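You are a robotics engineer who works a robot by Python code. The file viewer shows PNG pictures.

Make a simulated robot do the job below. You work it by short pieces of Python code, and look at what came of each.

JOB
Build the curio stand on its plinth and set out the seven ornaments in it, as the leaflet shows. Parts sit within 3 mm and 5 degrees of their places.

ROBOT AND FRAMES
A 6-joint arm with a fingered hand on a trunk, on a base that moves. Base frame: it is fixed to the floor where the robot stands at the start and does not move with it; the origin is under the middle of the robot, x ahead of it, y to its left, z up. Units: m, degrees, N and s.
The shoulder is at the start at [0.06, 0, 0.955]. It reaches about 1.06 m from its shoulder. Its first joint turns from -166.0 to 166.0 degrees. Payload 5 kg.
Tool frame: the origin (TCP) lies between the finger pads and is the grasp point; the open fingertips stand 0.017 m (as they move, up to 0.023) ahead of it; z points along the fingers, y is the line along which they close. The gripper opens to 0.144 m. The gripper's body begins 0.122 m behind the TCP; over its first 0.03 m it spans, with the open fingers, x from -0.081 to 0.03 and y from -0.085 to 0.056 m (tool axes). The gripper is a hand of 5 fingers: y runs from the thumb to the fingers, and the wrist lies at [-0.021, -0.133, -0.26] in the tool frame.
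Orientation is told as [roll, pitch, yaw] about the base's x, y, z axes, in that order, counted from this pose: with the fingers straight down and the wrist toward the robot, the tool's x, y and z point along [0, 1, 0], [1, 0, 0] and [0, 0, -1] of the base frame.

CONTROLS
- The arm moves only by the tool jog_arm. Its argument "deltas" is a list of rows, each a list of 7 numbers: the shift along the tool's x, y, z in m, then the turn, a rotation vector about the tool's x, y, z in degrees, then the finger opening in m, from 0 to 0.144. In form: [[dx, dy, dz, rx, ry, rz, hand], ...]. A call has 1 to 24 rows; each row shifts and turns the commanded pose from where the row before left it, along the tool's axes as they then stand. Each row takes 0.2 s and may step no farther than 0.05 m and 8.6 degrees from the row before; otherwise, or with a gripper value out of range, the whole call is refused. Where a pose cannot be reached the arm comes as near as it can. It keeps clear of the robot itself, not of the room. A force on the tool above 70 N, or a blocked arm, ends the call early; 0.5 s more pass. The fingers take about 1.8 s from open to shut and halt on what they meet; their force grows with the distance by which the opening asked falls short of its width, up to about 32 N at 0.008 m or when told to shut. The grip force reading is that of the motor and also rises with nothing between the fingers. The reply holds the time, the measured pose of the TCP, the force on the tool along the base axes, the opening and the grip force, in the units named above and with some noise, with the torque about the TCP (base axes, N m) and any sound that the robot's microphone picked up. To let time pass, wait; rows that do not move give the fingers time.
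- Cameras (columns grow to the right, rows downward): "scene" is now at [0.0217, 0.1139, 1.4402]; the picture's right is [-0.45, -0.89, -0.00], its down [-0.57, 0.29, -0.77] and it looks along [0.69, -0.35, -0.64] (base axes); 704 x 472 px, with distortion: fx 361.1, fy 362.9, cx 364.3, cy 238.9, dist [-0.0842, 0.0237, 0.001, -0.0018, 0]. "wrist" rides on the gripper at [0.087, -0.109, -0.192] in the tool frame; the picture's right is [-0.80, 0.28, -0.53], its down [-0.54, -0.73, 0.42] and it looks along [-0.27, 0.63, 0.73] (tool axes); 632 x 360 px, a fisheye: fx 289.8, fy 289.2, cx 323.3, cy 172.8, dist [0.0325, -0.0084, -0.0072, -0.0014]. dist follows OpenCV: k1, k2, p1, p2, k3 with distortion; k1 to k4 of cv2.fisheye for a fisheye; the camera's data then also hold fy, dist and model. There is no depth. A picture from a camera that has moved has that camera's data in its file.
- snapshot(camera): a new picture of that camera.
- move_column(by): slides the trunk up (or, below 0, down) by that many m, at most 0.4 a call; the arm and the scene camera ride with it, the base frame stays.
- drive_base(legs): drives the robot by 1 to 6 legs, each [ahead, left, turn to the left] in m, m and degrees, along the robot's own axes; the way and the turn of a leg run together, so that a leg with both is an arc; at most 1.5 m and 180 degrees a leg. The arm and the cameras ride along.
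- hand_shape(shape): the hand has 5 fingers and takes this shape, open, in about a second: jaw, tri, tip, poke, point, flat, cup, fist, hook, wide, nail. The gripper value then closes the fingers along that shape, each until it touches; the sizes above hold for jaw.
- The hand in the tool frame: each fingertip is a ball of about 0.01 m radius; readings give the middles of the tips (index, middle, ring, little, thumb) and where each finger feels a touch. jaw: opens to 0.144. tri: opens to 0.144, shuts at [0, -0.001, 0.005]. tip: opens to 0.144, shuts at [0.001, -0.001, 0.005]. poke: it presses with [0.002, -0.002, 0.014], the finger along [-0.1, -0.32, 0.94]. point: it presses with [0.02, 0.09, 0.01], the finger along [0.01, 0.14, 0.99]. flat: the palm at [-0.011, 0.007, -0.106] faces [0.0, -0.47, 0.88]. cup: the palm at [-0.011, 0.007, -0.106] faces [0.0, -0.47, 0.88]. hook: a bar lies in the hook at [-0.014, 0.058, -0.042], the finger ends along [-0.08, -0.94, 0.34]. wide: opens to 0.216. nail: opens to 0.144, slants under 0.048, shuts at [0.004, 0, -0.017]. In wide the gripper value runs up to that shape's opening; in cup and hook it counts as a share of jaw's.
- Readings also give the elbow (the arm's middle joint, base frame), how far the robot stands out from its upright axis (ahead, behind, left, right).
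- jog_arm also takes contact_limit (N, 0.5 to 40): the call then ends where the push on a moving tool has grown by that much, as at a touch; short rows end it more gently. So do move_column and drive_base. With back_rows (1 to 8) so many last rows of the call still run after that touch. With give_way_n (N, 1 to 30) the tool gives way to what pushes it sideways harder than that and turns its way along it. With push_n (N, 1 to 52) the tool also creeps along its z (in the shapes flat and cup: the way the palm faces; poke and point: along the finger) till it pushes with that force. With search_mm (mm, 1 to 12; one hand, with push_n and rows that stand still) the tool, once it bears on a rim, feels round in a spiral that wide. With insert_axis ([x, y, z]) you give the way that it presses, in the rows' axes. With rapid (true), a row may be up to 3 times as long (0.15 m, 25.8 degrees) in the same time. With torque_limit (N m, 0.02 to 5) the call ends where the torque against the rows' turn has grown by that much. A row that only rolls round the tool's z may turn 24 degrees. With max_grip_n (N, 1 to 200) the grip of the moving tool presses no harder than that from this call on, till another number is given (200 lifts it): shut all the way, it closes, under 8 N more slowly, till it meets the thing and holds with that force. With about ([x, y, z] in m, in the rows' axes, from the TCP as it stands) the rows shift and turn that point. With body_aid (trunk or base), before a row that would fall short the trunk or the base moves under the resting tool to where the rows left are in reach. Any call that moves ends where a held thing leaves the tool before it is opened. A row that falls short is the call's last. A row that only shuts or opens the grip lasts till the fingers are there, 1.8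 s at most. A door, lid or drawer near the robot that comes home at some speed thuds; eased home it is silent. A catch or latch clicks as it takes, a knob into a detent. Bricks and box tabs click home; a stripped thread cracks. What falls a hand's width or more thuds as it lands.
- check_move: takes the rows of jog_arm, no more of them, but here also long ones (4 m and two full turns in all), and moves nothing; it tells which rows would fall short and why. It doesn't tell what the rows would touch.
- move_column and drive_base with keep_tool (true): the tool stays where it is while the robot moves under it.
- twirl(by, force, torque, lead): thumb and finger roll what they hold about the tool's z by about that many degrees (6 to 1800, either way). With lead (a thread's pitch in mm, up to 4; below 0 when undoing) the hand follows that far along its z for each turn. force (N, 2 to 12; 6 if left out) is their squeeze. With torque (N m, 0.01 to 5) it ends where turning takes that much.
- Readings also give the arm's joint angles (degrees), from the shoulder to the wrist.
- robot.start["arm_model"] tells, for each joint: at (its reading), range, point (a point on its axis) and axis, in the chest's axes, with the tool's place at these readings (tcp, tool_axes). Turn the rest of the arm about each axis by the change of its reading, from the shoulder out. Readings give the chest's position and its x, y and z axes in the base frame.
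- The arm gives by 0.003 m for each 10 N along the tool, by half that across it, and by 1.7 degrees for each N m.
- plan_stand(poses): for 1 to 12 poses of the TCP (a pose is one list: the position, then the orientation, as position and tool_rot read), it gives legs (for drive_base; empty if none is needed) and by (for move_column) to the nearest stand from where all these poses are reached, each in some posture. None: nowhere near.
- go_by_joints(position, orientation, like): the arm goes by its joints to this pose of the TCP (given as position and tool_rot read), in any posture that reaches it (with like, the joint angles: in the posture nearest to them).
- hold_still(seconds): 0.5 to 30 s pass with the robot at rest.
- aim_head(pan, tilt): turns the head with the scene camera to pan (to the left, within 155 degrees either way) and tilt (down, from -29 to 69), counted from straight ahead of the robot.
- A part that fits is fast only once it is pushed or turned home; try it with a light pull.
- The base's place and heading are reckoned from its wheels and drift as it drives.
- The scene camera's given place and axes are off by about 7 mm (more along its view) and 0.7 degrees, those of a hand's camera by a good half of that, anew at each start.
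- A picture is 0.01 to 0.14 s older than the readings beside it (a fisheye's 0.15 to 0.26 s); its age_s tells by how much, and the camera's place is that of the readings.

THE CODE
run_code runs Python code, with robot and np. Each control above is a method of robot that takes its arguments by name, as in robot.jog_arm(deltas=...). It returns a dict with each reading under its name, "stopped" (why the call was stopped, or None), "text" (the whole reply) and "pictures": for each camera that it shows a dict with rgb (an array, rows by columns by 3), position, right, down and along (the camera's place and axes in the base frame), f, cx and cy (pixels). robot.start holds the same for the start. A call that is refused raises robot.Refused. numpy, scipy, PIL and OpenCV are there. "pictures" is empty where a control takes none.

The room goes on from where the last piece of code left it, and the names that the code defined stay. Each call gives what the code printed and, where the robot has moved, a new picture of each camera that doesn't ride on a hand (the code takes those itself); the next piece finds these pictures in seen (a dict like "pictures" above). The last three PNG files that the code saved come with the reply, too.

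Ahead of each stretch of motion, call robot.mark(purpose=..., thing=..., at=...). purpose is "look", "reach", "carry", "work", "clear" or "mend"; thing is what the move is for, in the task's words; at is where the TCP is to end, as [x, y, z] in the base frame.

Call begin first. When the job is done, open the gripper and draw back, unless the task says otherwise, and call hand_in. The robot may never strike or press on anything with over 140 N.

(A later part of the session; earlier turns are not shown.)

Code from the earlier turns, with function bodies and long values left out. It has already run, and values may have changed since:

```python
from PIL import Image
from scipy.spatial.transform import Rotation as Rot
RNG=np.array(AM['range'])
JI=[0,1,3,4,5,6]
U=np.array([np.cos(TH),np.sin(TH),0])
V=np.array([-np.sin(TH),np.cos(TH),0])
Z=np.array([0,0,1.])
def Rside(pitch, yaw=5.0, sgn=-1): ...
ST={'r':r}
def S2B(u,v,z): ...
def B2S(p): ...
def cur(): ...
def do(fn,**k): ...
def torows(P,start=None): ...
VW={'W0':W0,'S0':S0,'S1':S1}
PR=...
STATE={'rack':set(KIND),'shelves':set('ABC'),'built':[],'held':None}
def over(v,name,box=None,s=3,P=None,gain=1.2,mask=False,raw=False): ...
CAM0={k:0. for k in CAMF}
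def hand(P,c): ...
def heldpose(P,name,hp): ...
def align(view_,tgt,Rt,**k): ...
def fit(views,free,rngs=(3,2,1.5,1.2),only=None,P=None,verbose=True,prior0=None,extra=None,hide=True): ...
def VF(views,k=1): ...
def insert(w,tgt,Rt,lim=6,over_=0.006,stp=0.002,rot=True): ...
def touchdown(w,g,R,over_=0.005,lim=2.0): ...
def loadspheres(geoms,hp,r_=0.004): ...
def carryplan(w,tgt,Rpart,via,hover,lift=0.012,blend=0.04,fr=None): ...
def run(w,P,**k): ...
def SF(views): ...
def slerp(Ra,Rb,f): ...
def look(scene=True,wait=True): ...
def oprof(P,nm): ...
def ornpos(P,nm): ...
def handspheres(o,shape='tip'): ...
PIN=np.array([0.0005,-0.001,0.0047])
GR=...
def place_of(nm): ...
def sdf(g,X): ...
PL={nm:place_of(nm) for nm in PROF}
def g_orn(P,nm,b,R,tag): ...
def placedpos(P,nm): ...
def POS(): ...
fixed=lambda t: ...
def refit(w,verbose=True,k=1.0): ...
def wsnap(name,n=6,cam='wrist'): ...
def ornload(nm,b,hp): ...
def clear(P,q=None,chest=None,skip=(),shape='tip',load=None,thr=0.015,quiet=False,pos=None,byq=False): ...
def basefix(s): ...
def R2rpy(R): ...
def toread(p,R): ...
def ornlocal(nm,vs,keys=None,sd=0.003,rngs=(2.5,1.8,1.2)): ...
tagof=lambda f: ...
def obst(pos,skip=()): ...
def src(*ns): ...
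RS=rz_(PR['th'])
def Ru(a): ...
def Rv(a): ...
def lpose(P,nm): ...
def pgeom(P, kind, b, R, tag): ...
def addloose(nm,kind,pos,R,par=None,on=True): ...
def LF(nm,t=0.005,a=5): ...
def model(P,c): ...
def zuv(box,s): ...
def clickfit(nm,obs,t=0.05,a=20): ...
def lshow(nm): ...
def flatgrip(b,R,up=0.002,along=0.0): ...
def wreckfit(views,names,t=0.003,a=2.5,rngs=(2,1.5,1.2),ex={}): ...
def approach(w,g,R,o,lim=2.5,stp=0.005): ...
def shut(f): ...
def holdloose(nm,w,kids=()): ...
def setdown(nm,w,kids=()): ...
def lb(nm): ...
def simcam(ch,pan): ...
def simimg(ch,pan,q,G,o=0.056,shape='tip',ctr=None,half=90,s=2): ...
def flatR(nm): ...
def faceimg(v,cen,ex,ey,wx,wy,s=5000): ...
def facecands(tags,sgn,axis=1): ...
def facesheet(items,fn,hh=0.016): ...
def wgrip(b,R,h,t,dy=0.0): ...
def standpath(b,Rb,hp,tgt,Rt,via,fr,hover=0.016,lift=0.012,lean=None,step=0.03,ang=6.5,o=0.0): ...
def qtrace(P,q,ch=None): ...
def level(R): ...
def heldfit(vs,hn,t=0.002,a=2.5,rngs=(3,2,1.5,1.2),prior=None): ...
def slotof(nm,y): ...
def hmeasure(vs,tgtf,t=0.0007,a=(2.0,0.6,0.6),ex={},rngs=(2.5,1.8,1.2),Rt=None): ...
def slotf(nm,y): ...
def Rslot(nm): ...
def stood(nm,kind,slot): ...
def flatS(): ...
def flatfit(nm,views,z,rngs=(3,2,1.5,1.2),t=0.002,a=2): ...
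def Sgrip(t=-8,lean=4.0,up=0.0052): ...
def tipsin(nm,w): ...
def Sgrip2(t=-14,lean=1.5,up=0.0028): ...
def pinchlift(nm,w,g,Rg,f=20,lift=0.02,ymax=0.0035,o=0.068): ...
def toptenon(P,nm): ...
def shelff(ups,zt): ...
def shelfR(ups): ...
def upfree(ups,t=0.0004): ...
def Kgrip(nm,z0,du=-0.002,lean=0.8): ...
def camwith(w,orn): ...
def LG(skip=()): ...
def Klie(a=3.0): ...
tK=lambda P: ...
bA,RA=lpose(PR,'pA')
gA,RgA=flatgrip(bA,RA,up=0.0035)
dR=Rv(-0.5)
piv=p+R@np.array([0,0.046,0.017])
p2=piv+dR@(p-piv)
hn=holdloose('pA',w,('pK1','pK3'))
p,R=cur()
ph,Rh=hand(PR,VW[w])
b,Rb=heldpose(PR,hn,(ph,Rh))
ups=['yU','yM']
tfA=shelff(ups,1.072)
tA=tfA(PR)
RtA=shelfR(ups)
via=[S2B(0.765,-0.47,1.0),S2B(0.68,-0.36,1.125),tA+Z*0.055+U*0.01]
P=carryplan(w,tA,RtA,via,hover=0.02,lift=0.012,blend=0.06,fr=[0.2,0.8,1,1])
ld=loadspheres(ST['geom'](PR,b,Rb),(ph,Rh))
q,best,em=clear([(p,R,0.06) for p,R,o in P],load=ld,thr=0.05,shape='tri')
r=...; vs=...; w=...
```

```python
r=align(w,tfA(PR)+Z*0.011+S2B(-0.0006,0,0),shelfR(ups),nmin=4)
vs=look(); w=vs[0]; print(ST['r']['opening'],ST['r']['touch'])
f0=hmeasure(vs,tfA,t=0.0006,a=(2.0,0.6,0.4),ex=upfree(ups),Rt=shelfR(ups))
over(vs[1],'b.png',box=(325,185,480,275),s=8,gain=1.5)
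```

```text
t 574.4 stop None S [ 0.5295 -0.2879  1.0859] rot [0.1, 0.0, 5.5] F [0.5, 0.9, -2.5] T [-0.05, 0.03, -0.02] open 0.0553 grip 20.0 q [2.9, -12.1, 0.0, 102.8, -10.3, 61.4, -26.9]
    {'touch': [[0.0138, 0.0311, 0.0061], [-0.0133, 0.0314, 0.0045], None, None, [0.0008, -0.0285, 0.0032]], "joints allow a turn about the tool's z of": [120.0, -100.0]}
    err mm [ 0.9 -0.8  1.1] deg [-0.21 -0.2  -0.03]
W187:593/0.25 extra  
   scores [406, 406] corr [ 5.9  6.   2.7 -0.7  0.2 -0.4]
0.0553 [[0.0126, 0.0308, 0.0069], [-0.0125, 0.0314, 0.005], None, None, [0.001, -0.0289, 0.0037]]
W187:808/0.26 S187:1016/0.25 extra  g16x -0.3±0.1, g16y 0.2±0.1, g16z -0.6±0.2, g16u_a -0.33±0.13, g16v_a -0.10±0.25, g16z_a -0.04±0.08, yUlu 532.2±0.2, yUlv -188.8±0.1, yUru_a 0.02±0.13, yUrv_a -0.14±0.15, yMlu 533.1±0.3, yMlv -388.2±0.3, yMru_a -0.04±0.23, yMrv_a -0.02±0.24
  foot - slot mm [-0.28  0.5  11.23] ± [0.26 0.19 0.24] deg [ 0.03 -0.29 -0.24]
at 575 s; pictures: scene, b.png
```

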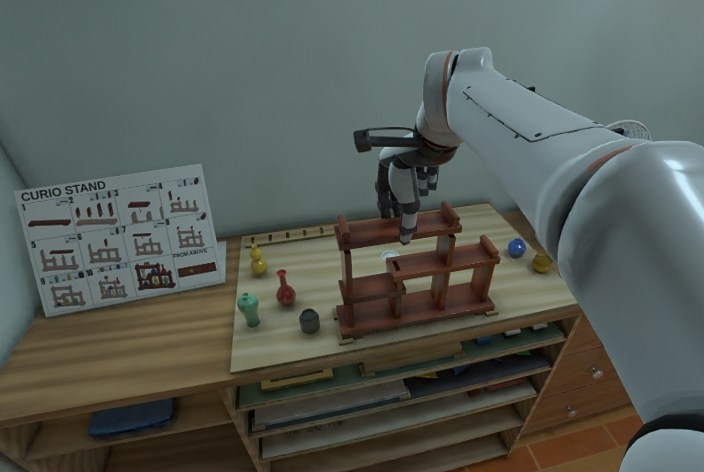

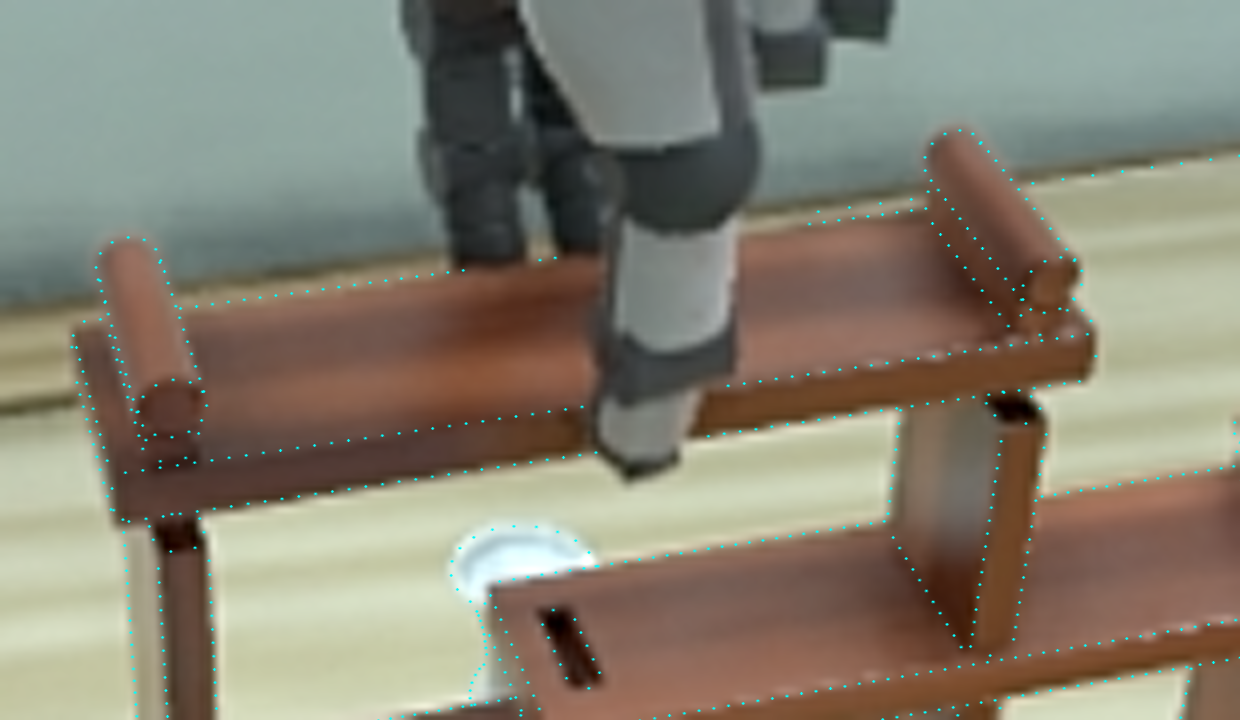

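```python
r=insert(w,tfA(PR),shelfR(ups),lim=3.5,over_=0.003,stp=0.0015)
vs=look(); w=vs[0]; print(ST['r']['opening'],ST['r']['mean force'])
f0=hmeasure(vs,tfA,t=0.0006,a=(2.0,0.6,0.4),ex=upfree(ups),Rt=shelfR(ups))
over(vs[1],'b.png',box=(325,185,480,275),s=8,gain=1.5)
```

```text
t 577.7 stop stopped in row 11: the force on the tool changed by as much as was asked; the commanded pose now lies on the row's line, as far along as the tool got S [ 0.5307 -0.2872  1.0754] rot [0.3, 0.5, 5.6] F [-0.8, 0.2, 0.0] T [0.01, 0.1, -0.02] open 0.0556 grip 19.6 q [3.0, -11.6, 0.0, 103.7, -9.7, 60.4, -26.9]
    {'touch': [[0.0131, 0.0306, 0.0062], [-0.0132, 0.0312, 0.0053], None, None, [0.0009, -0.0286, 0.0037]], "joints allow a turn about the tool's z of": [120.0, -100.0], 'stopped in row 11': "the force on the tool changed by as much as was asked; the commanded pose now lies on the row's line, as far along as the tool got"}
    moved [  1.1   0.7 -10.3] to go was 11.2
W188:600/0.28 extra  
   scores [391, 393] corr [ 1.3 -0.6  1.5  0.9 -0.9  0.5]
0.0556 [-0.51, -0.26, -0.62]
W188:814/0.30 S188:996/0.24 extra  g16x -0.4±0.1, g16y 0.2±0.1, g16z -0.5±0.2, g16u_a -0.10±0.14, g16v_a -0.15±0.26, g16z_a 0.05±0.09, yUlu 532.2±0.3, yUlv -188.5±0.2, yUru_a -0.07±0.16, yUrv_a -0.14±0.23, yMlu 533.1±0.3, yMlv -388.1±0.3, yMru_a -0.04±0.24, yMrv_a -0.02±0.25
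  foot - slot mm [ 0.61 -0.08  0.16] ± [0.33 0.21 0.25] deg [ 0.42  0.05 -0.06]
at 578 s; pictures: scene, b.png
```

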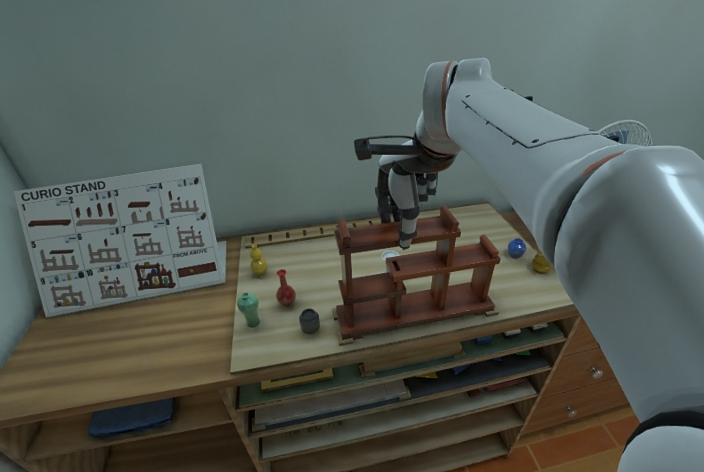

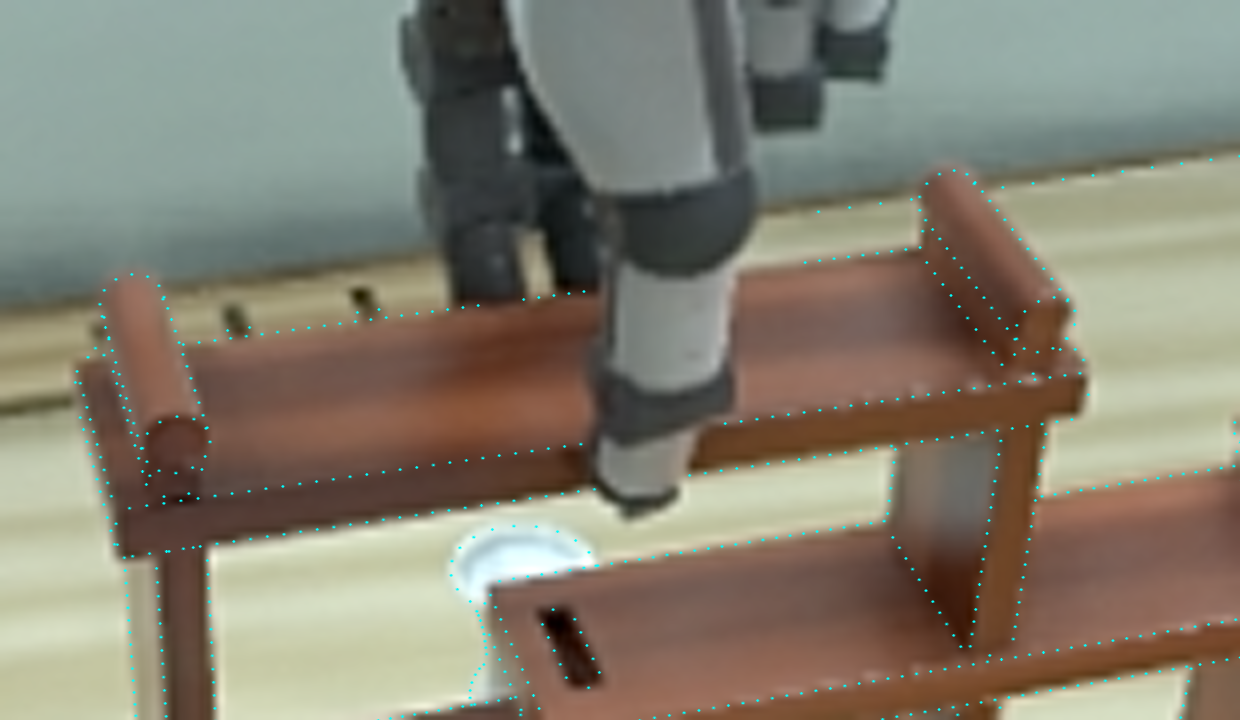

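```python
ph,Rh=hand(PR,VW[w]); b,Rb=heldpose(PR,hn,(ph,Rh))
robot.mark(purpose='clear',thing='top shelf',at=[float(x) for x in ph+Z*0.06])
r=run(w,[(ph,Rh,0.064),(ph,Rh,0.082)])
STATE['held']=None
addloose('yA','A',B2S(b),shelfR(ups)); addloose('yK1','K',(0,0.1,0),np.eye(3),par='yA'); addloose('yK3','K',(0,-0.1,0),np.eye(3),par='yA')
vs=look(); w=vs[0]
F={**SF([vs[1]]),**VF([w]),**LF('yA',0.001,0.6),'yK1ru_a':2,'yK3ru_a':2,'yK1lz':0.001,'yK3lz':0.001,'yK4ru_a':2,'yK4lz':0.001,'yK4lv':0.001}
fit(vs,F,rngs=(2.5,1.5,1.2),prior0=CAM0,only=fixed)
for n_ in ('yA','yK1','yK3','yK4'): lshow(n_)
over(vs[1],'b.png',box=(320,185,540,350),s=6,gain=1.5)
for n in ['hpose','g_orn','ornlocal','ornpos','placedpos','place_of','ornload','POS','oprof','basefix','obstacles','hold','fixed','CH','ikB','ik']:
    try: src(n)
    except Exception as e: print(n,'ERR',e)
print(PL,GR,PIN)
```

```text
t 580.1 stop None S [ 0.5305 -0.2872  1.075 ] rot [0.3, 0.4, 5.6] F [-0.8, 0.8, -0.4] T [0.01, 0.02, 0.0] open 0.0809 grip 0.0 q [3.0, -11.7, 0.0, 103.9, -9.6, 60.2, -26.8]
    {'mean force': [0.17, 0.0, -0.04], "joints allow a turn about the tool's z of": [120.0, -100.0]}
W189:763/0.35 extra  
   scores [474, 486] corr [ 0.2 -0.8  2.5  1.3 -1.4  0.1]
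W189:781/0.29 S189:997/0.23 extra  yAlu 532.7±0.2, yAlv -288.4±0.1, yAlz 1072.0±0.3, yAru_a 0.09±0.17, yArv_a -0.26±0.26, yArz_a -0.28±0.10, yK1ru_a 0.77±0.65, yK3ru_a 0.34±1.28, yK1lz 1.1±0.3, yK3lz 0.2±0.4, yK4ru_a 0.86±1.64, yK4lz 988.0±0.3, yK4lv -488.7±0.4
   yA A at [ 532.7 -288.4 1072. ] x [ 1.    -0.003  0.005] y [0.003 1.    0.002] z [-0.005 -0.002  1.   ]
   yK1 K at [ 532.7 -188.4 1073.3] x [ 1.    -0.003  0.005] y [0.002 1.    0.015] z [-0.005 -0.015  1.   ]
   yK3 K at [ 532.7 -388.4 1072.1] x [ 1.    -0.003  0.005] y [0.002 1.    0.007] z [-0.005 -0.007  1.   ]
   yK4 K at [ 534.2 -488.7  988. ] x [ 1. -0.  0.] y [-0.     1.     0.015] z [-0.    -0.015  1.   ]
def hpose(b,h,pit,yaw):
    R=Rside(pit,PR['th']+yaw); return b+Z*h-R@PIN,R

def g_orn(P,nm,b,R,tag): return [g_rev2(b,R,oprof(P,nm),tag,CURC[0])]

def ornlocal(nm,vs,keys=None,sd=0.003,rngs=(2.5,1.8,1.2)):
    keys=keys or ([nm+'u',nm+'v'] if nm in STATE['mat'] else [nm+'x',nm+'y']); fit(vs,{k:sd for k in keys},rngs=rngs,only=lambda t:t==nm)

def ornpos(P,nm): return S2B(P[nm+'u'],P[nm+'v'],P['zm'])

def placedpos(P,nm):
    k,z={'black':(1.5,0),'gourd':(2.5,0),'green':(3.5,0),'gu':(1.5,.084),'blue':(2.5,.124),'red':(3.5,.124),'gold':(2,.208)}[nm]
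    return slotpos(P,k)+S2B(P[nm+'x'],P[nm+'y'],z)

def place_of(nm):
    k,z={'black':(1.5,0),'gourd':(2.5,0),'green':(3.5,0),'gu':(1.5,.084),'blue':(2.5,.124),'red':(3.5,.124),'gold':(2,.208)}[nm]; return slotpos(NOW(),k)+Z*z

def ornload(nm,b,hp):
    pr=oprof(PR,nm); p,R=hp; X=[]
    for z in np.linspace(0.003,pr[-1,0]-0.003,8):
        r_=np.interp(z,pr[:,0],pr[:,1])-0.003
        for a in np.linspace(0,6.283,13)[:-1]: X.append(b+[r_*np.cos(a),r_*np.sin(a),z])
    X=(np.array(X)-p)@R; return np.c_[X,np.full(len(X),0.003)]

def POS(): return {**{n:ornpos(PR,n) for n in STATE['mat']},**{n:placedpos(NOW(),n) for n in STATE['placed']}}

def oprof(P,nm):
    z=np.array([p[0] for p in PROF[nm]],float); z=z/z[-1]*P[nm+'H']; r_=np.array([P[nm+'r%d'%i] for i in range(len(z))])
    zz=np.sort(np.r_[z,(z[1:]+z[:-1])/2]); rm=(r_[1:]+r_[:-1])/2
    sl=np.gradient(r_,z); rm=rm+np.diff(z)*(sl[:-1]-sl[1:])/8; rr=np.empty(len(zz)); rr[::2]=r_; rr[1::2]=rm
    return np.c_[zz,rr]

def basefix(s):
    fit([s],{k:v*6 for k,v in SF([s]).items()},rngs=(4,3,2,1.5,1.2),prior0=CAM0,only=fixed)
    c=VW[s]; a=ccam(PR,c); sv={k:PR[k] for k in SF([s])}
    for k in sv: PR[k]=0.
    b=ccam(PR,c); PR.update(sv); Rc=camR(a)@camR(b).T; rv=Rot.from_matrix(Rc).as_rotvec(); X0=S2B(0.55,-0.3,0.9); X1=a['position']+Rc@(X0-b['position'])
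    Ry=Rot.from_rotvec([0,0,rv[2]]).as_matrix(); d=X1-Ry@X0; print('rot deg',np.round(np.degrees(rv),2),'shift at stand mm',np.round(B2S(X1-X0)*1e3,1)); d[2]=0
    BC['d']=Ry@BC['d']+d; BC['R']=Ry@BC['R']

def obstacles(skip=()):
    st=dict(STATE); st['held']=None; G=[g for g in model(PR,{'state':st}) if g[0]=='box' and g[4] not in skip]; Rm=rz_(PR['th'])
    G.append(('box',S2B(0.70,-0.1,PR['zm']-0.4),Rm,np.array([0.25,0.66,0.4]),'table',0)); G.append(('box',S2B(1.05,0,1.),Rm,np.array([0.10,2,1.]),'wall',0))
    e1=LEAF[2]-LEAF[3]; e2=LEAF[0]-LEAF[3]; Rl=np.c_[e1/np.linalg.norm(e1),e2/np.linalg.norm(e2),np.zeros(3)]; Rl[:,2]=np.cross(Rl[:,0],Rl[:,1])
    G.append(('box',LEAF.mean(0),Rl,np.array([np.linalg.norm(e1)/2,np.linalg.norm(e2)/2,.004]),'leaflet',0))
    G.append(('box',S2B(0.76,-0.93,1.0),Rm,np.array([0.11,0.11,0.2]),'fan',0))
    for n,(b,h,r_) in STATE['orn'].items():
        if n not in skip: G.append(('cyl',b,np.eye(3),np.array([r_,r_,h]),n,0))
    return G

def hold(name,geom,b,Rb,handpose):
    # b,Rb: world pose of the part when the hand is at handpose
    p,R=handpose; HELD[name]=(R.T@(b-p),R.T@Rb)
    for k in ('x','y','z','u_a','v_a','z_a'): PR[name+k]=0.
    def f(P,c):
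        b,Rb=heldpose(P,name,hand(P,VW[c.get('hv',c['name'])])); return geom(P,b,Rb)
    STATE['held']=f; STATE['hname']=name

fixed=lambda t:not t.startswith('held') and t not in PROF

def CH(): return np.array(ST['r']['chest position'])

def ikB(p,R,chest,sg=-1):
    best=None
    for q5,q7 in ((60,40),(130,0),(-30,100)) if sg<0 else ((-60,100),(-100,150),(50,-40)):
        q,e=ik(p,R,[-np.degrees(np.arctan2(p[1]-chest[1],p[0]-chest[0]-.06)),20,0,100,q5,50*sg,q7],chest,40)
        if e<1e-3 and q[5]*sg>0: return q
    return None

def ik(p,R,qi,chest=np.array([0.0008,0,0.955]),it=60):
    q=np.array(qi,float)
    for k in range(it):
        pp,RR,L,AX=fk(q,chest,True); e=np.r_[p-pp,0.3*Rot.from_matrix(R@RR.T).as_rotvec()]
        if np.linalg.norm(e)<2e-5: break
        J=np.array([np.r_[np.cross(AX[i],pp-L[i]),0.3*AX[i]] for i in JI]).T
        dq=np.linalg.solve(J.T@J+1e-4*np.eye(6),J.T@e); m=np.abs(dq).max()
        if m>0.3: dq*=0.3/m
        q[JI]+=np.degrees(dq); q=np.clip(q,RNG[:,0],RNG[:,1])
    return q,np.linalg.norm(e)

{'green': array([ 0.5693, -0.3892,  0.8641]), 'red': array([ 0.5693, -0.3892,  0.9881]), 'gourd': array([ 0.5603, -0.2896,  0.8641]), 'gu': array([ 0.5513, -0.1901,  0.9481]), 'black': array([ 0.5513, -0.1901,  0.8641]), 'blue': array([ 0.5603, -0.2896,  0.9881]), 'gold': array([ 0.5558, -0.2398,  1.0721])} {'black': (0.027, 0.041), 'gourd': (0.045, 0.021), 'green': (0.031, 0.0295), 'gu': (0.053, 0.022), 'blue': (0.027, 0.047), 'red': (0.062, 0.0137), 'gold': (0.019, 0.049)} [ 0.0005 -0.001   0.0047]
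at 581 s; pictures: scene, b.png
```

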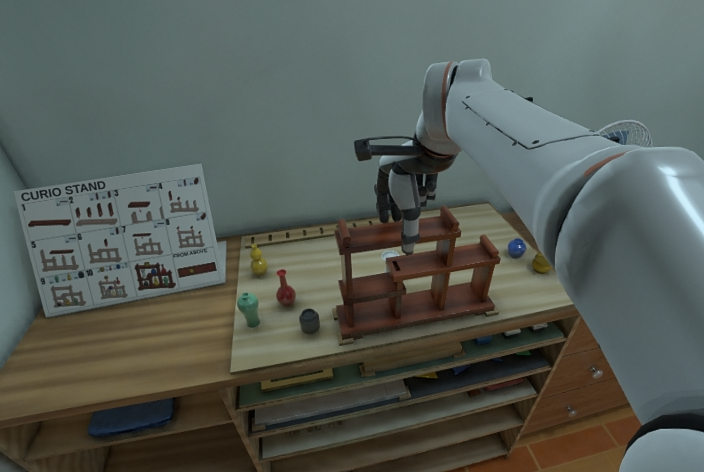

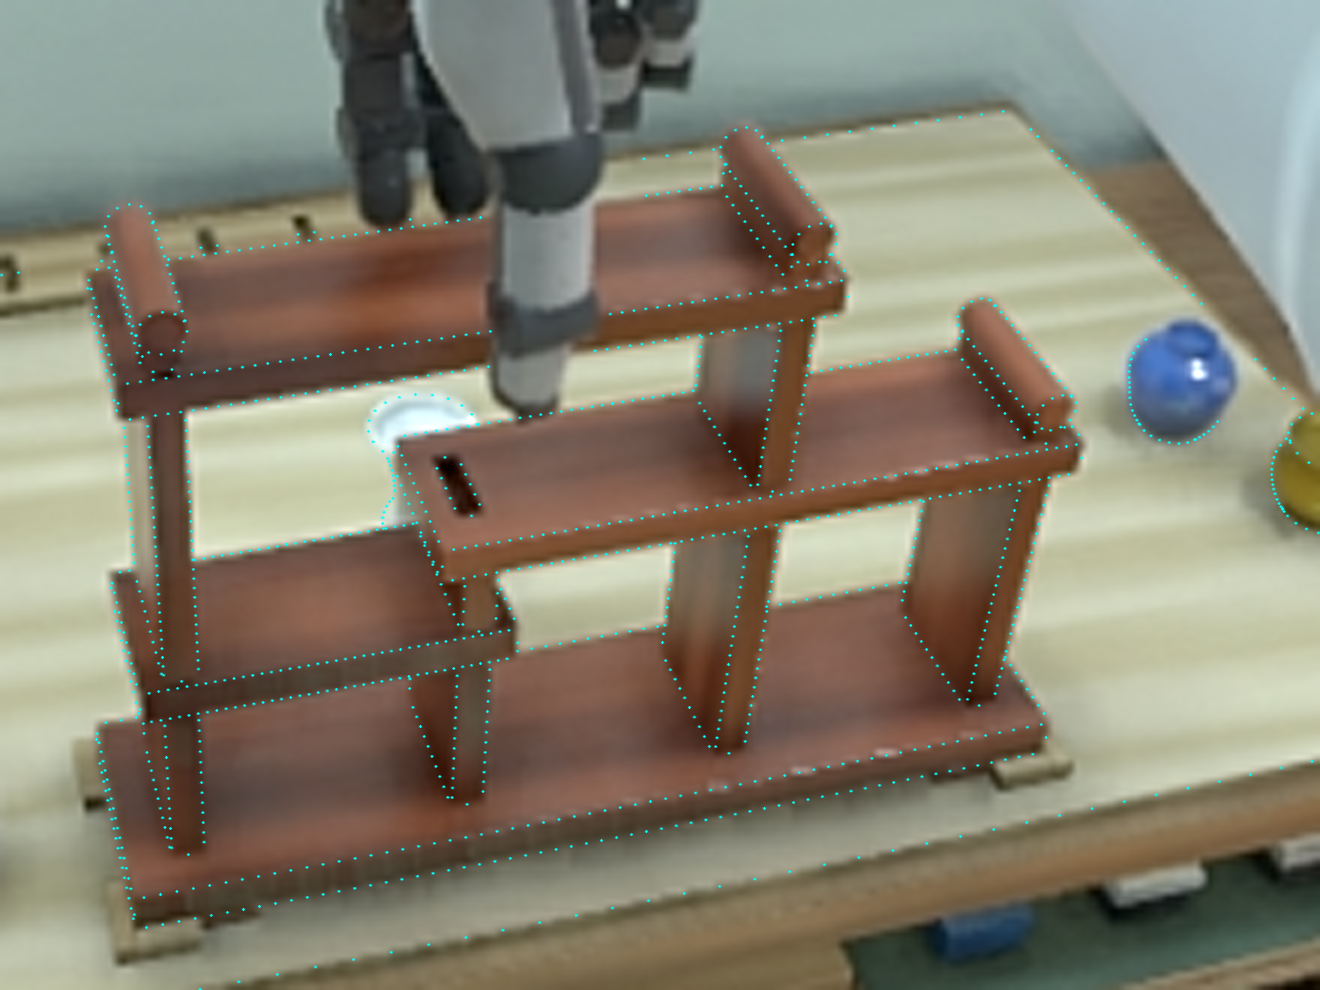

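```python
from PIL import ImageDraw
im=Image.new('RGB',(1400,460),'white'); d=ImageDraw.Draw(im)
for i,nm in enumerate(['black','gourd','green','gu','blue','red','gold']):
    pr=oprof(PR,nm); x0=100+200*i
    d.line([(x0+r_*4000,440-z*4000) for z,r_ in pr]+[(x0-r_*4000,440-z*4000) for z,r_ in pr[::-1]]+[(x0+pr[0,1]*4000,440)],fill='black'); d.text((x0-20,445),nm,fill='black')
    print(nm,np.round(pr[::2]*1e3,1).tolist())
im.save('a.png')
for o in (0.021,0.045):
    nm_,S_=handspheres(o,'tip'); print(o,len(nm_))
    last=None
    for n_,s_ in zip(nm_,S_):
        if n_ in('index','thumb','indextip','thumbtip') : print(n_,np.round(s_*1e3).astype(int).tolist(),end='; ')
    print()
nm_,S_=handspheres(0.03,'tip')
for n_ in sorted(set(nm_)):
    m=np.array([x==n_ for x in nm_]); print(n_,m.sum(),np.round((S_[m,:3]-S_[m,3:]).min(0)*1e3),np.round((S_[m,:3]+S_[m,3:]).max(0)*1e3))
```

```text
black [[0.0, 19.3], [9.8, 19.8], [24.4, 20.5], [34.2, 20.3], [39.1, 17.9], [41.1, 14.8], [44.0, 15.2]]
gourd [[0.0, 12.0], [6.1, 16.2], [14.1, 20.3], [21.2, 21.2], [30.3, 19.5], [38.4, 14.5], [43.5, 9.5], [49.5, 11.6], [57.6, 14.8], [64.7, 13.7], [71.8, 9.1], [77.8, 5.6], [81.9, 5.1], [85.9, 6.1]]
green [[0.0, 14.6], [3.9, 13.7], [9.8, 12.7], [19.5, 13.6], [31.3, 14.9], [43.0, 17.3], [52.7, 20.2], [60.6, 21.4], [67.4, 20.7], [72.3, 15.6], [75.2, 7.7], [78.1, 5.6], [83.0, 7.1]]
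gu [[0.0, 18.0], [8.1, 15.1], [18.2, 10.5], [28.4, 10.8], [32.4, 12.9], [37.5, 14.9], [42.6, 14.2], [46.6, 11.4], [58.8, 10.7], [70.9, 13.0], [80.1, 16.8], [86.1, 21.3]]
blue [[0.0, 13.8], [8.0, 18.8], [18.1, 21.4], [28.1, 23.4], [36.2, 21.4], [41.2, 15.4], [44.2, 10.9], [48.3, 11.9]]
red [[0.0, 12.5], [4.9, 16.5], [11.8, 18.6], [21.6, 22.0], [31.5, 19.5], [41.3, 14.8], [49.2, 7.6], [57.1, 7.0], [78.7, 6.4], [85.6, 7.2], [91.5, 10.2]]
gold [[0.0, 16.3], [4.4, 19.6], [10.9, 22.6], [18.5, 24.5], [26.1, 23.2], [30.5, 20.2], [35.9, 22.2]]
0.021 105
indextip [1, 20, 6, 9]; indextip [-2, 21, 8, 8]; indextip [4, 21, 8, 8]; index [1, 20, 6, 9]; index [2, 24, -1, 10]; index [3, 28, -7, 10]; index [4, 32, -14, 10]; index [4, 32, -14, 10]; index [5, 34, -21, 11]; index [5, 36, -28, 11]; index [6, 38, -35, 12]; index [7, 41, -42, 12]; index [8, 43, -49, 12]; index [8, 43, -49, 12]; index [9, 42, -59, 13]; index [10, 40, -68, 14]; index [12, 39, -78, 14]; index [13, 38, -87, 14]; index [14, 37, -97, 15]; thumbtip [0, -22, 4, 10]; thumbtip [-4, -24, 9, 8]; thumbtip [4, -24, 9, 8]; thumb [0, -22, 4, 10]; thumb [0, -26, -3, 10]; thumb [0, -29, -10, 11]; thumb [0, -33, -17, 11]; thumb [0, -37, -24, 12]; thumb [0, -37, -24, 12]; thumb [0, -39, -31, 12]; thumb [0, -41, -38, 13]; thumb [0, -43, -44, 14]; thumb [0, -45, -51, 14]; thumb [0, -47, -58, 14]; thumb [0, -49, -65, 15]; thumb [0, -49, -65, 15]; thumb [0, -44, -76, 18]; thumb [0, -39, -87, 20]; thumb [0, -34, -98, 23]; thumb [0, -26, -122, 24]; 
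0.045 105
indextip [1, 32, 6, 9]; indextip [-2, 33, 8, 8]; indextip [4, 33, 8, 8]; index [1, 32, 6, 9]; index [2, 36, -1, 10]; index [3, 40, -7, 10]; index [4, 44, -14, 10]; index [4, 44, -14, 10]; index [5, 45, -21, 11]; index [5, 47, -28, 11]; index [6, 48, -35, 12]; index [7, 50, -42, 12]; index [8, 51, -49, 12]; index [8, 51, -49, 12]; index [9, 48, -59, 13]; index [10, 45, -68, 14]; index [12, 43, -78, 14]; index [13, 40, -87, 14]; index [14, 37, -97, 15]; thumbtip [0, -34, 4, 10]; thumbtip [-4, -36, 9, 8]; thumbtip [4, -36, 9, 8]; thumb [0, -34, 4, 10]; thumb [0, -38, -3, 10]; thumb [0, -41, -10, 11]; thumb [0, -45, -17, 11]; thumb [0, -49, -24, 12]; thumb [0, -49, -24, 12]; thumb [0, -50, -31, 12]; thumb [0, -51, -38, 13]; thumb [0, -52, -44, 14]; thumb [0, -53, -51, 14]; thumb [0, -54, -58, 14]; thumb [0, -55, -65, 15]; thumb [0, -55, -65, 15]; thumb [0, -49, -76, 18]; thumb [0, -43, -87, 20]; thumb [0, -37, -98, 23]; thumb [0, -26, -122, 24]; 
cam 5 [  -2. -129. -237.] [ 107.  -89. -172.]
index 16 [  -8.   16. -112.] [29. 58. 14.]
indextip 3 [-10.  16.  -3.] [12. 34. 16.]
little 11 [ -81.  -24. -114.] [-43.  50. -53.]
middle 11 [ -26.  -20. -114.] [  2.  50. -36.]
palm 24 [ -82.  -72. -192.] [ 34.  56. -86.]
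ring 11 [ -52.  -22. -114.] [-24.  50. -40.]
thumb 17 [ -24.  -67. -146.] [24. -2. 14.]
thumbtip 3 [-12. -36.  -6.] [ 12. -17.  17.]
wrist 4 [ -67. -179. -306.] [  25.  -33. -143.]
at 581 s; pictures: a.png
```

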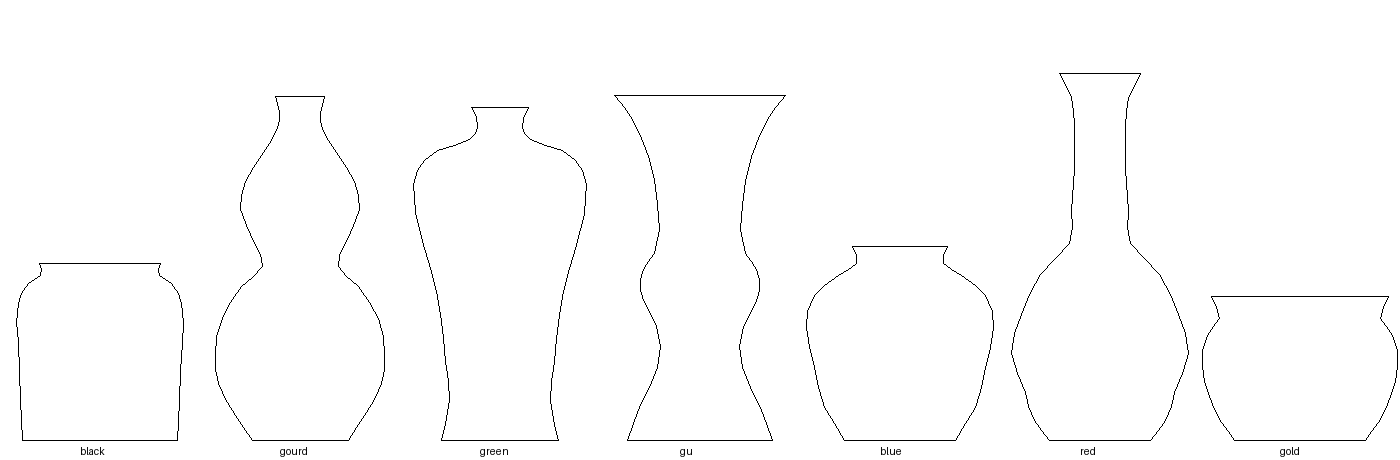

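```python
import time
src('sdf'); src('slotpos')
def spot(nm):
    if nm in('black','gourd','green'):
        a,b={'black':('y1','y2'),'gourd':('y2','y3'),'green':('y3','y4')}[nm]; return (lb(a)[0]+lb(b)[0])/2
    return {'gu':slotf('yC',0),'blue':slotf('yB',0.05),'red':slotf('yB',-0.05),'gold':slotf('yA',0)}[nm](PR)
for nm in GR: print(nm,np.round(B2S(spot(nm))*1e3,1),np.round(B2S(place_of(nm))*1e3,1))
FG=[g for g in obst({}) if g[4] not in('wall','fan','leaflet','rack') and not (g[4][0]=='y' and g[4][-1] in 'tb' and len(g[4])>2)]
print([g[4] for g in FG])
def hpose2(b,h,pit,yaw,sgn=-1,roll=0):
    R=Rside(pit,PR['th']+yaw,sgn)@Rot.from_euler('z',roll,degrees=True).as_matrix(); return b+Z*h-R@PIN,R
def mingap(p,R,S,G=None):
    X=p+S[:,:3]@R.T; return min((sdf(g,X)-S[:,3]).min() for g in (G or FG))
def floorgap(h,R,S): return (h+((S[:,:3]-PIN)@R.T)[:,2]-S[:,3]).min()
res={}
t0=time.time()
for nm in ('blue',):
    h,wd=GR[nm]; S=handspheres(wd+0.004,'tip')[1]; out=[]
    for sgn in (-1,1):
        for pit in range(30,91,5):
            R=hpose2(Z*0,h,pit,0,sgn)[1]; fg=floorgap(h,R,S)
            row=[]
            for yaw in range(-70,31,10):
                best=None
                for du in np.arange(0,0.041,0.002):
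                    p,R=hpose2(spot(nm)-U*du,h,pit,yaw,sgn)
                    if mingap(p,R,S)>0.003: best=du; break
                row.append('--' if best is None else '%2d'%round(best*1e3))
            print(nm,sgn,'pit',pit,'floor %4.0f'%(fg*1e3),' '.join(row))
print(time.time()-t0)
```

```text
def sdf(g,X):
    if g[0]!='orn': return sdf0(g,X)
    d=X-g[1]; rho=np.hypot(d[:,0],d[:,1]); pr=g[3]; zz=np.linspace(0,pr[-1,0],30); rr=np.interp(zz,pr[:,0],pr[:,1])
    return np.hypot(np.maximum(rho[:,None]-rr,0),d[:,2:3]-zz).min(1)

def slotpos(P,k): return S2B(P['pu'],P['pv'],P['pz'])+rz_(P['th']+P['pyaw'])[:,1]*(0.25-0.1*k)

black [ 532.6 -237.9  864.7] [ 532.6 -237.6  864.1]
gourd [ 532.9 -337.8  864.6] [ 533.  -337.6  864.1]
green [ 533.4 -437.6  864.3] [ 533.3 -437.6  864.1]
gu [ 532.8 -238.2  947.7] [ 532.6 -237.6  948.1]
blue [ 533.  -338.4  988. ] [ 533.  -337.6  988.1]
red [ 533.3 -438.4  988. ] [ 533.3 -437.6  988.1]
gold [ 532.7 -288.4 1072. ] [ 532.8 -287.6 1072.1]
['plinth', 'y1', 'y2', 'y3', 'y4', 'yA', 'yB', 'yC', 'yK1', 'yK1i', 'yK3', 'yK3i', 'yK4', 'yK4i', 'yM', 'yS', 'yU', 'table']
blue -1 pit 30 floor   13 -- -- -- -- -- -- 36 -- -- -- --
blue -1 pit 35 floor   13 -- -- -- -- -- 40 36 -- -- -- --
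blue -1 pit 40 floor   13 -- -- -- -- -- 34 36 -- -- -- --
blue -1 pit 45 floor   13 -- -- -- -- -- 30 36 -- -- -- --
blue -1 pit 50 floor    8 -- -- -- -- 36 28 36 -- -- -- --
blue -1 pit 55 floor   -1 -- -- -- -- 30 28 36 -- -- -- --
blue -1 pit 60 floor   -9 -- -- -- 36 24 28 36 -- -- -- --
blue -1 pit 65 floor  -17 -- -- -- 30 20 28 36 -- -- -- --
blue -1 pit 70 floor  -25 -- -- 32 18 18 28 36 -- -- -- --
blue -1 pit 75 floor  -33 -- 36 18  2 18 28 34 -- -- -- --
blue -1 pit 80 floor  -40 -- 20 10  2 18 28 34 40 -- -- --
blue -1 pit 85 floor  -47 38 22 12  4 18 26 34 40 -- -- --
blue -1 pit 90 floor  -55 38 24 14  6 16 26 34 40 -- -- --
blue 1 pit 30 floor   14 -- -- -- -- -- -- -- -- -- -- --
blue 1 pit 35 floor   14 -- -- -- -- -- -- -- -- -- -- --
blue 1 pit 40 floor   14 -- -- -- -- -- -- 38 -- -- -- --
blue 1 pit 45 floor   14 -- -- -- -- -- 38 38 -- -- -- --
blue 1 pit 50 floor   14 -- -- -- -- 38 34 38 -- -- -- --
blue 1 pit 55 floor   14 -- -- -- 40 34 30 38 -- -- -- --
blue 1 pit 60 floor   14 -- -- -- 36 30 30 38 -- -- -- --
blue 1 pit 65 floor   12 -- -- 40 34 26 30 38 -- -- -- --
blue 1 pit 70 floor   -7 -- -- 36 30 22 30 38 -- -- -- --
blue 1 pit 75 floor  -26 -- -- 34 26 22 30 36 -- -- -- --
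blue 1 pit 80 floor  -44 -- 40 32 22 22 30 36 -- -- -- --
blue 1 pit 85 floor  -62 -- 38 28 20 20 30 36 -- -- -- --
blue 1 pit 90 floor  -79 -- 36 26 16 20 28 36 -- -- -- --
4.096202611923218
at 581 s; pictures: none, as the robot has not moved
```

```python
def width(nm,h): pr=oprof(PR,nm); return 2*np.interp(h,pr[:,0],pr[:,1])
def dutable(nm,h,pits,yaws,dv=0.,sgn=-1,thr=0.003,wd=None,extra=0.004):
    wd=wd or width(nm,h); S=handspheres(wd+extra,'tip')[1]; print(nm,'h',h,'w %.1f'%(wd*1e3),'dv',dv,'yaws',list(yaws))
    for pit in pits:
        R=hpose2(Z*0,h,pit,0,sgn)[1]; fg=floorgap(h,R,S); row=[]
        for yaw in yaws:
            best=None
            for du in np.arange(0,0.043,0.001):
                p,R=hpose2(spot(nm)-U*du+V*dv,h,pit,yaw,sgn)
                if mingap(p,R,S)>thr: best=du; break
            row.append('--' if best is None else '%2d'%round(best*1e3))
        print('   pit',pit,'floor %4.0f'%(fg*1e3),' '.join(row))
dutable('black',0.027,(35,45,50,60,75),range(-12,13,4))
dutable('gourd',0.045,(45,55,60,65,80),range(-12,13,4),wd=0.021)
dutable('gourd',0.080,(45,55,65,75,85,90),range(-12,13,4),wd=0.011)
dutable('green',0.031,(45,50,55),range(-12,13,4))
dutable('green',0.079,(45,55,65,75,85,90),range(-12,13,4),wd=0.013)
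for dv in (0.003,0.006,0.009,0.012): dutable('blue',0.027,(48,),range(-35,1,5),dv=dv)
```

```text
black h 0.027 w 41.3 dv 0.0 yaws [-12, -8, -4, 0, 4, 8, 12]
   pit 35 floor   13 -- -- 42 40 40 42 --
   pit 45 floor   13 -- -- 42 40 39 41 --
   pit 50 floor    8 -- -- 42 40 38 41 --
   pit 60 floor   -9 -- -- 42 40 38 40 --
   pit 75 floor  -33 -- -- 42 40 38 40 42
gourd h 0.045 w 21.0 dv 0.0 yaws [-12, -8, -4, 0, 4, 8, 12]
   pit 45 floor   31 33 30 28 28 31 33 36
   pit 55 floor   17 31 28 25 25 28 31 34
   pit 60 floor    9 30 27 24 24 27 30 33
   pit 65 floor    1 30 27 23 23 26 29 32
   pit 80 floor  -22 29 26 22 21 24 27 30
gourd h 0.08 w 11.0 dv 0.0 yaws [-12, -8, -4, 0, 4, 8, 12]
   pit 45 floor   66 35 32 30 27 28 31 33
   pit 55 floor   52 34 32 30 27 24 25 28
   pit 65 floor   36 34 32 29 26 24 24 27
   pit 75 floor   20 33 31 28 26 23 22 26
   pit 85 floor    6 33 31 28 25 22 22 25
   pit 90 floor   -2 33 31 28 25 22 21 25
green h 0.031 w 29.7 dv 0.0 yaws [-12, -8, -4, 0, 4, 8, 12]
   pit 45 floor   17 37 34 31 31 34 37 39
   pit 50 floor   12 36 33 30 30 33 36 39
   pit 55 floor    3 35 33 30 30 32 35 38
green h 0.079 w 13.0 dv 0.0 yaws [-12, -8, -4, 0, 4, 8, 12]
   pit 45 floor   65 29 26 23 25 27 30 33
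   pit 55 floor   51 27 24 20 19 23 27 30
   pit 65 floor   35 26 22 18 17 21 25 28
   pit 75 floor   19 25 21 17 15 20 24 27
   pit 85 floor    5 24 21 17 14 19 23 26
   pit 90 floor   -3 24 21 17 14 19 23 26
blue h 0.027 w 46.5 dv 0.003 yaws [-35, -30, -25, -20, -15, -10, -5, 0]
   pit 48 floor   11 -- 38 32 27 27 31 34 37
blue h 0.027 w 46.5 dv 0.006 yaws [-35, -30, -25, -20, -15, -10, -5, 0]
   pit 48 floor   11 -- 38 32 27 21 24 29 33
blue h 0.027 w 46.5 dv 0.009 yaws [-35, -30, -25, -20, -15, -10, -5, 0]
   pit 48 floor   11 -- 38 32 27 21 21 26 30
blue h 0.027 w 46.5 dv 0.012 yaws [-35, -30, -25, -20, -15, -10, -5, 0]
   pit 48 floor   11 -- 38 32 27 21 17 23 28
at 581 s; pictures: none, as the robot has not moved
```

```python
print(np.array(RNG).tolist(), JI)
def GG(done=(),skip=()):
    pos={n:(spot(n) if n in done else ornpos(PR,n)) for n in GR if n not in skip}
    return [g for g in obst(pos) if not (g[4][0]=='y' and g[4][-1] in 'tb' and len(g[4])>2)]
def gapn(p,R,o,G,ex=('table',)):
    nm,S=handspheres(o,'tip'); X=p+S[:,:3]@R.T; out=[]
    for g in G:
        if g[4] in ex: continue
        d=sdf(g,X)-S[:,3]; j=d.argmin(); out.append((round(d[j]*1e3),nm[j][:5],g[4]))
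    return min(out)
def ytable(nm,b,h,pit,wd,yaws,done,ex=('table',)):
    G=GG(done,(nm,)); print(nm,'h',h,'pit',pit,'floor %.0f'%(1e3*floorgap(h,hpose2(Z*0,h,pit,0)[1],handspheres(wd,'tip')[1])),' | '.join('%d: %d %s/%s'%((y,)+gapn(*hpose2(b,h,pit,y),wd,G,ex)) for y in yaws))
ytable('black',ornpos(PR,'black'),.027,46,.055,range(-50,11,10),())
ytable('green',ornpos(PR,'green'),.029,48,.043,range(-50,31,10),('black',))
ytable('gourd',ornpos(PR,'gourd'),.0465,56,.05,range(-60,11,10),('black','green'))
ytable('gourd',ornpos(PR,'gourd'),.0465,56,.05,range(-60,11,10),('black',))
D3=('black','green','gourd')
for pit in (42,50,60): ytable('red',ornpos(PR,'red'),.064,pit,.035,range(-60,31,10),D3)
for pit in (55,60,65): ytable('gu',ornpos(PR,'gu'),.054,pit,.045,list(range(-120,-49,10))+list(range(70,131,10)),D3+('red',))
for pit in (30,36): ytable('gold',ornpos(PR,'gold'),.02,pit,.063,range(-20,61,10),D3)
ytable('blue',ornpos(PR,'blue'),.027,48,.061,range(-20,61,10),D3+('gold',))
print('places')
for pit in (50,55,60,65,70): ytable('gu',spot('gu'),.054,pit,.027,range(0,36,5),D3)
for pit in (20,30,42,50,60): ytable('red',spot('red'),.064,pit,.024,range(0,91,15),D3)
for pit in (30,36): ytable('gold',spot('gold'),.02,pit,.06,range(-30,31,15),D3)
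```

```text
[[-164.0, 164.0], [-84.0, 118.0], [0.0, 0.0], [2.0, 147.0], [-164.0, 164.0], [-164.0, 164.0], [-172.0, 172.0]] [0, 1, 3, 4, 5, 6]
black h 0.027 pit 46 floor 13 -50: 25 index/plinth | -40: 20 index/plinth | -30: 17 index/plinth | -20: 13 index/plinth | -10: 11 index/plinth | 0: 9 index/plinth | 10: 2 index/yC
green h 0.029 pit 48 floor 13 -50: 56 index/red | -40: 51 index/red | -30: 45 index/red | -20: 40 index/red | -10: 35 index/red | 0: 31 index/red | 10: 29 index/red | 20: 24 index/red | 30: 20 index/red
gourd h 0.0465 pit 56 floor 17 -60: 3 thumb/leaflet | -50: 10 thumb/leaflet | -40: 18 thumb/leaflet | -30: 24 thumb/leaflet | -20: 29 thumb/leaflet | -10: 18 palm/red | 0: -1 palm/red | 10: -20 palm/red
gourd h 0.0465 pit 56 floor 17 -60: 3 thumb/leaflet | -50: 10 thumb/leaflet | -40: 18 thumb/leaflet | -30: 3 palm/green | -20: -6 palm/green | -10: -14 palm/green | 0: -15 palm/green | 10: -20 palm/red
red h 0.064 pit 42 floor 50 -60: 96 index/plinth | -50: 94 index/plinth | -40: 87 index/yC | -30: 79 index/yC | -20: 72 index/yC | -10: 68 index/yC | 0: 59 palm/yC | 10: 38 palm/yC | 20: 20 palm/yC | 30: 3 palm/yC
red h 0.064 pit 50 floor 45 -60: 96 index/plinth | -50: 94 index/plinth | -40: 89 index/yC | -30: 81 index/yC | -20: 72 index/yC | -10: 66 index/yC | 0: 59 palm/yC | 10: 38 palm/yC | 20: 18 palm/yC | 30: 2 palm/yC
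red h 0.064 pit 60 floor 28 -60: 96 index/plinth | -50: 94 index/plinth | -40: 91 index/yC | -30: 83 index/yC | -20: 73 index/yC | -10: 66 index/yC | 0: 59 palm/yC | 10: 39 palm/yC | 20: 22 palm/yC | 30: 7 palm/y1
gu h 0.054 pit 55 floor 26 -120: 36 index/plinth | -110: 29 index/yC | -100: 20 index/yC | -90: 13 index/yC | -80: 1 palm/y1 | -70: -13 palm/y1 | -60: -23 palm/yC | -50: -30 palm/yC | 70: -45 wrist/yB | 80: -45 wrist/yB | 90: -42 wrist/yK4 | 100: -21 wrist/yB | 110: 13 wrist/yB | 120: 33 thumb/plinth | 130: 36 thumb/plinth
gu h 0.054 pit 60 floor 18 -120: 31 wrist/wall | -110: 31 index/yC | -100: 21 index/yC | -90: 13 index/yC | -80: 1 palm/y1 | -70: -14 palm/y1 | -60: -25 palm/yC | -50: -28 palm/yC | 70: -38 wrist/yB | 80: -49 wrist/yB | 90: -41 wrist/yB | 100: -19 wrist/yB | 110: 17 wrist/yB | 120: 33 thumb/plinth | 130: 36 thumb/plinth
gu h 0.054 pit 65 floor 10 -120: 26 wrist/wall | -110: 32 index/y2 | -100: 23 index/yC | -90: 15 index/yC | -80: 0 littl/plinth | -70: -14 palm/y1 | -60: -21 palm/y1 | -50: -30 palm/y1 | 70: -27 palm/green | 80: -45 wrist/y4 | 90: -37 wrist/y4 | 100: -12 wrist/yB | 110: 23 wrist/yB | 120: 33 thumb/plinth | 130: 36 thumb/plinth
gold h 0.02 pit 30 floor 6 -20: 20 thumb/blue | -10: 27 thumb/blue | 0: 35 thumb/blue | 10: 42 thumb/blue | 20: 50 thumb/blue | 30: 50 index/blue | 40: 43 index/blue | 50: 35 index/blue | 60: 28 index/blue
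gold h 0.02 pit 36 floor 6 -20: 18 wrist/yK4i | -10: 27 thumb/blue | 0: 35 thumb/blue | 10: 42 thumb/blue | 20: 50 thumb/blue | 30: 50 index/blue | 40: 43 index/blue | 50: 35 index/blue | 60: 28 index/blue
blue h 0.027 pit 48 floor 11 -20: -39 wrist/yK4i | -10: -12 wrist/yK4i | 0: 22 wrist/yB | 10: 60 wrist/yB | 20: 72 index/fan | 30: 64 palm/fan | 40: 47 palm/fan | 50: 26 palm/fan | 60: 7 palm/fan
places
gu h 0.054 pit 50 floor 35 0: -10 thumb/yU | 5: -7 thumb/yU | 10: -3 index/yA | 15: -7 index/yA | 20: -11 index/yA | 25: -11 index/yA | 30: -16 index/yA | 35: -19 index/yA
gu h 0.054 pit 55 floor 26 0: -10 thumb/yU | 5: -6 thumb/yU | 10: -3 thumb/yU | 15: -1 index/yA | 20: -5 index/yA | 25: -7 index/yA | 30: -12 index/yA | 35: -14 index/yA
gu h 0.054 pit 60 floor 18 0: -9 thumb/yU | 5: -5 thumb/yU | 10: -2 thumb/yU | 15: 2 thumb/yU | 20: 2 index/yA | 25: -1 index/yA | 30: -6 index/yA | 35: -8 index/yA
gu h 0.054 pit 65 floor 10 0: -8 thumb/yU | 5: -5 thumb/yU | 10: -2 thumb/yU | 15: 2 thumb/yU | 20: 6 thumb/yU | 25: 5 index/yA | 30: 1 index/yA | 35: -2 index/yA
gu h 0.054 pit 70 floor 2 0: -8 thumb/yU | 5: -5 thumb/yU | 10: -1 thumb/yU | 15: 3 thumb/yU | 20: 6 thumb/yU | 25: 8 middl/yB | 30: 5 ring/yB | 35: 0 ring/yB
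red h 0.064 pit 20 floor 51 0: -10 thumb/yK3i | 15: -6 thumb/yA | 30: -1 thumb/yA | 45: 6 thumb/yA | 60: 14 thumb/yA | 75: 19 thumb/yA | 90: 24 thumb/yA
red h 0.064 pit 30 floor 50 0: -10 thumb/yK3i | 15: -7 thumb/yA | 30: 0 thumb/yA | 45: 9 thumb/yA | 60: 13 thumb/yA | 75: 18 thumb/yA | 90: 24 thumb/yA
red h 0.064 pit 42 floor 50 0: -11 thumb/yA | 15: -7 thumb/yA | 30: 2 thumb/yA | 45: 8 thumb/yA | 60: 12 thumb/yA | 75: 17 thumb/yA | 90: 23 thumb/yA
red h 0.064 pit 50 floor 45 0: -14 thumb/yA | 15: -7 thumb/yA | 30: 4 thumb/yA | 45: 8 thumb/yA | 60: 12 thumb/yA | 75: 17 thumb/yA | 90: 23 thumb/yA
red h 0.064 pit 60 floor 28 0: -14 thumb/yA | 15: -5 thumb/yA | 30: 5 thumb/yA | 45: 8 thumb/yA | 60: 12 thumb/yA | 75: 17 thumb/yA | 90: 23 thumb/yA
gold h 0.02 pit 30 floor 6 -30: 6 thumb/yA | -15: 6 thumb/yA | 0: 6 thumb/yA | 15: 6 thumb/yA | 30: 6 thumb/yA
gold h 0.02 pit 36 floor 6 -30: 5 thumb/yA | -15: 5 thumb/yA | 0: 6 thumb/yA | 15: 6 thumb/yA | 30: 6 thumb/yA
at 581 s; pictures: none, as the robot has not moved
```

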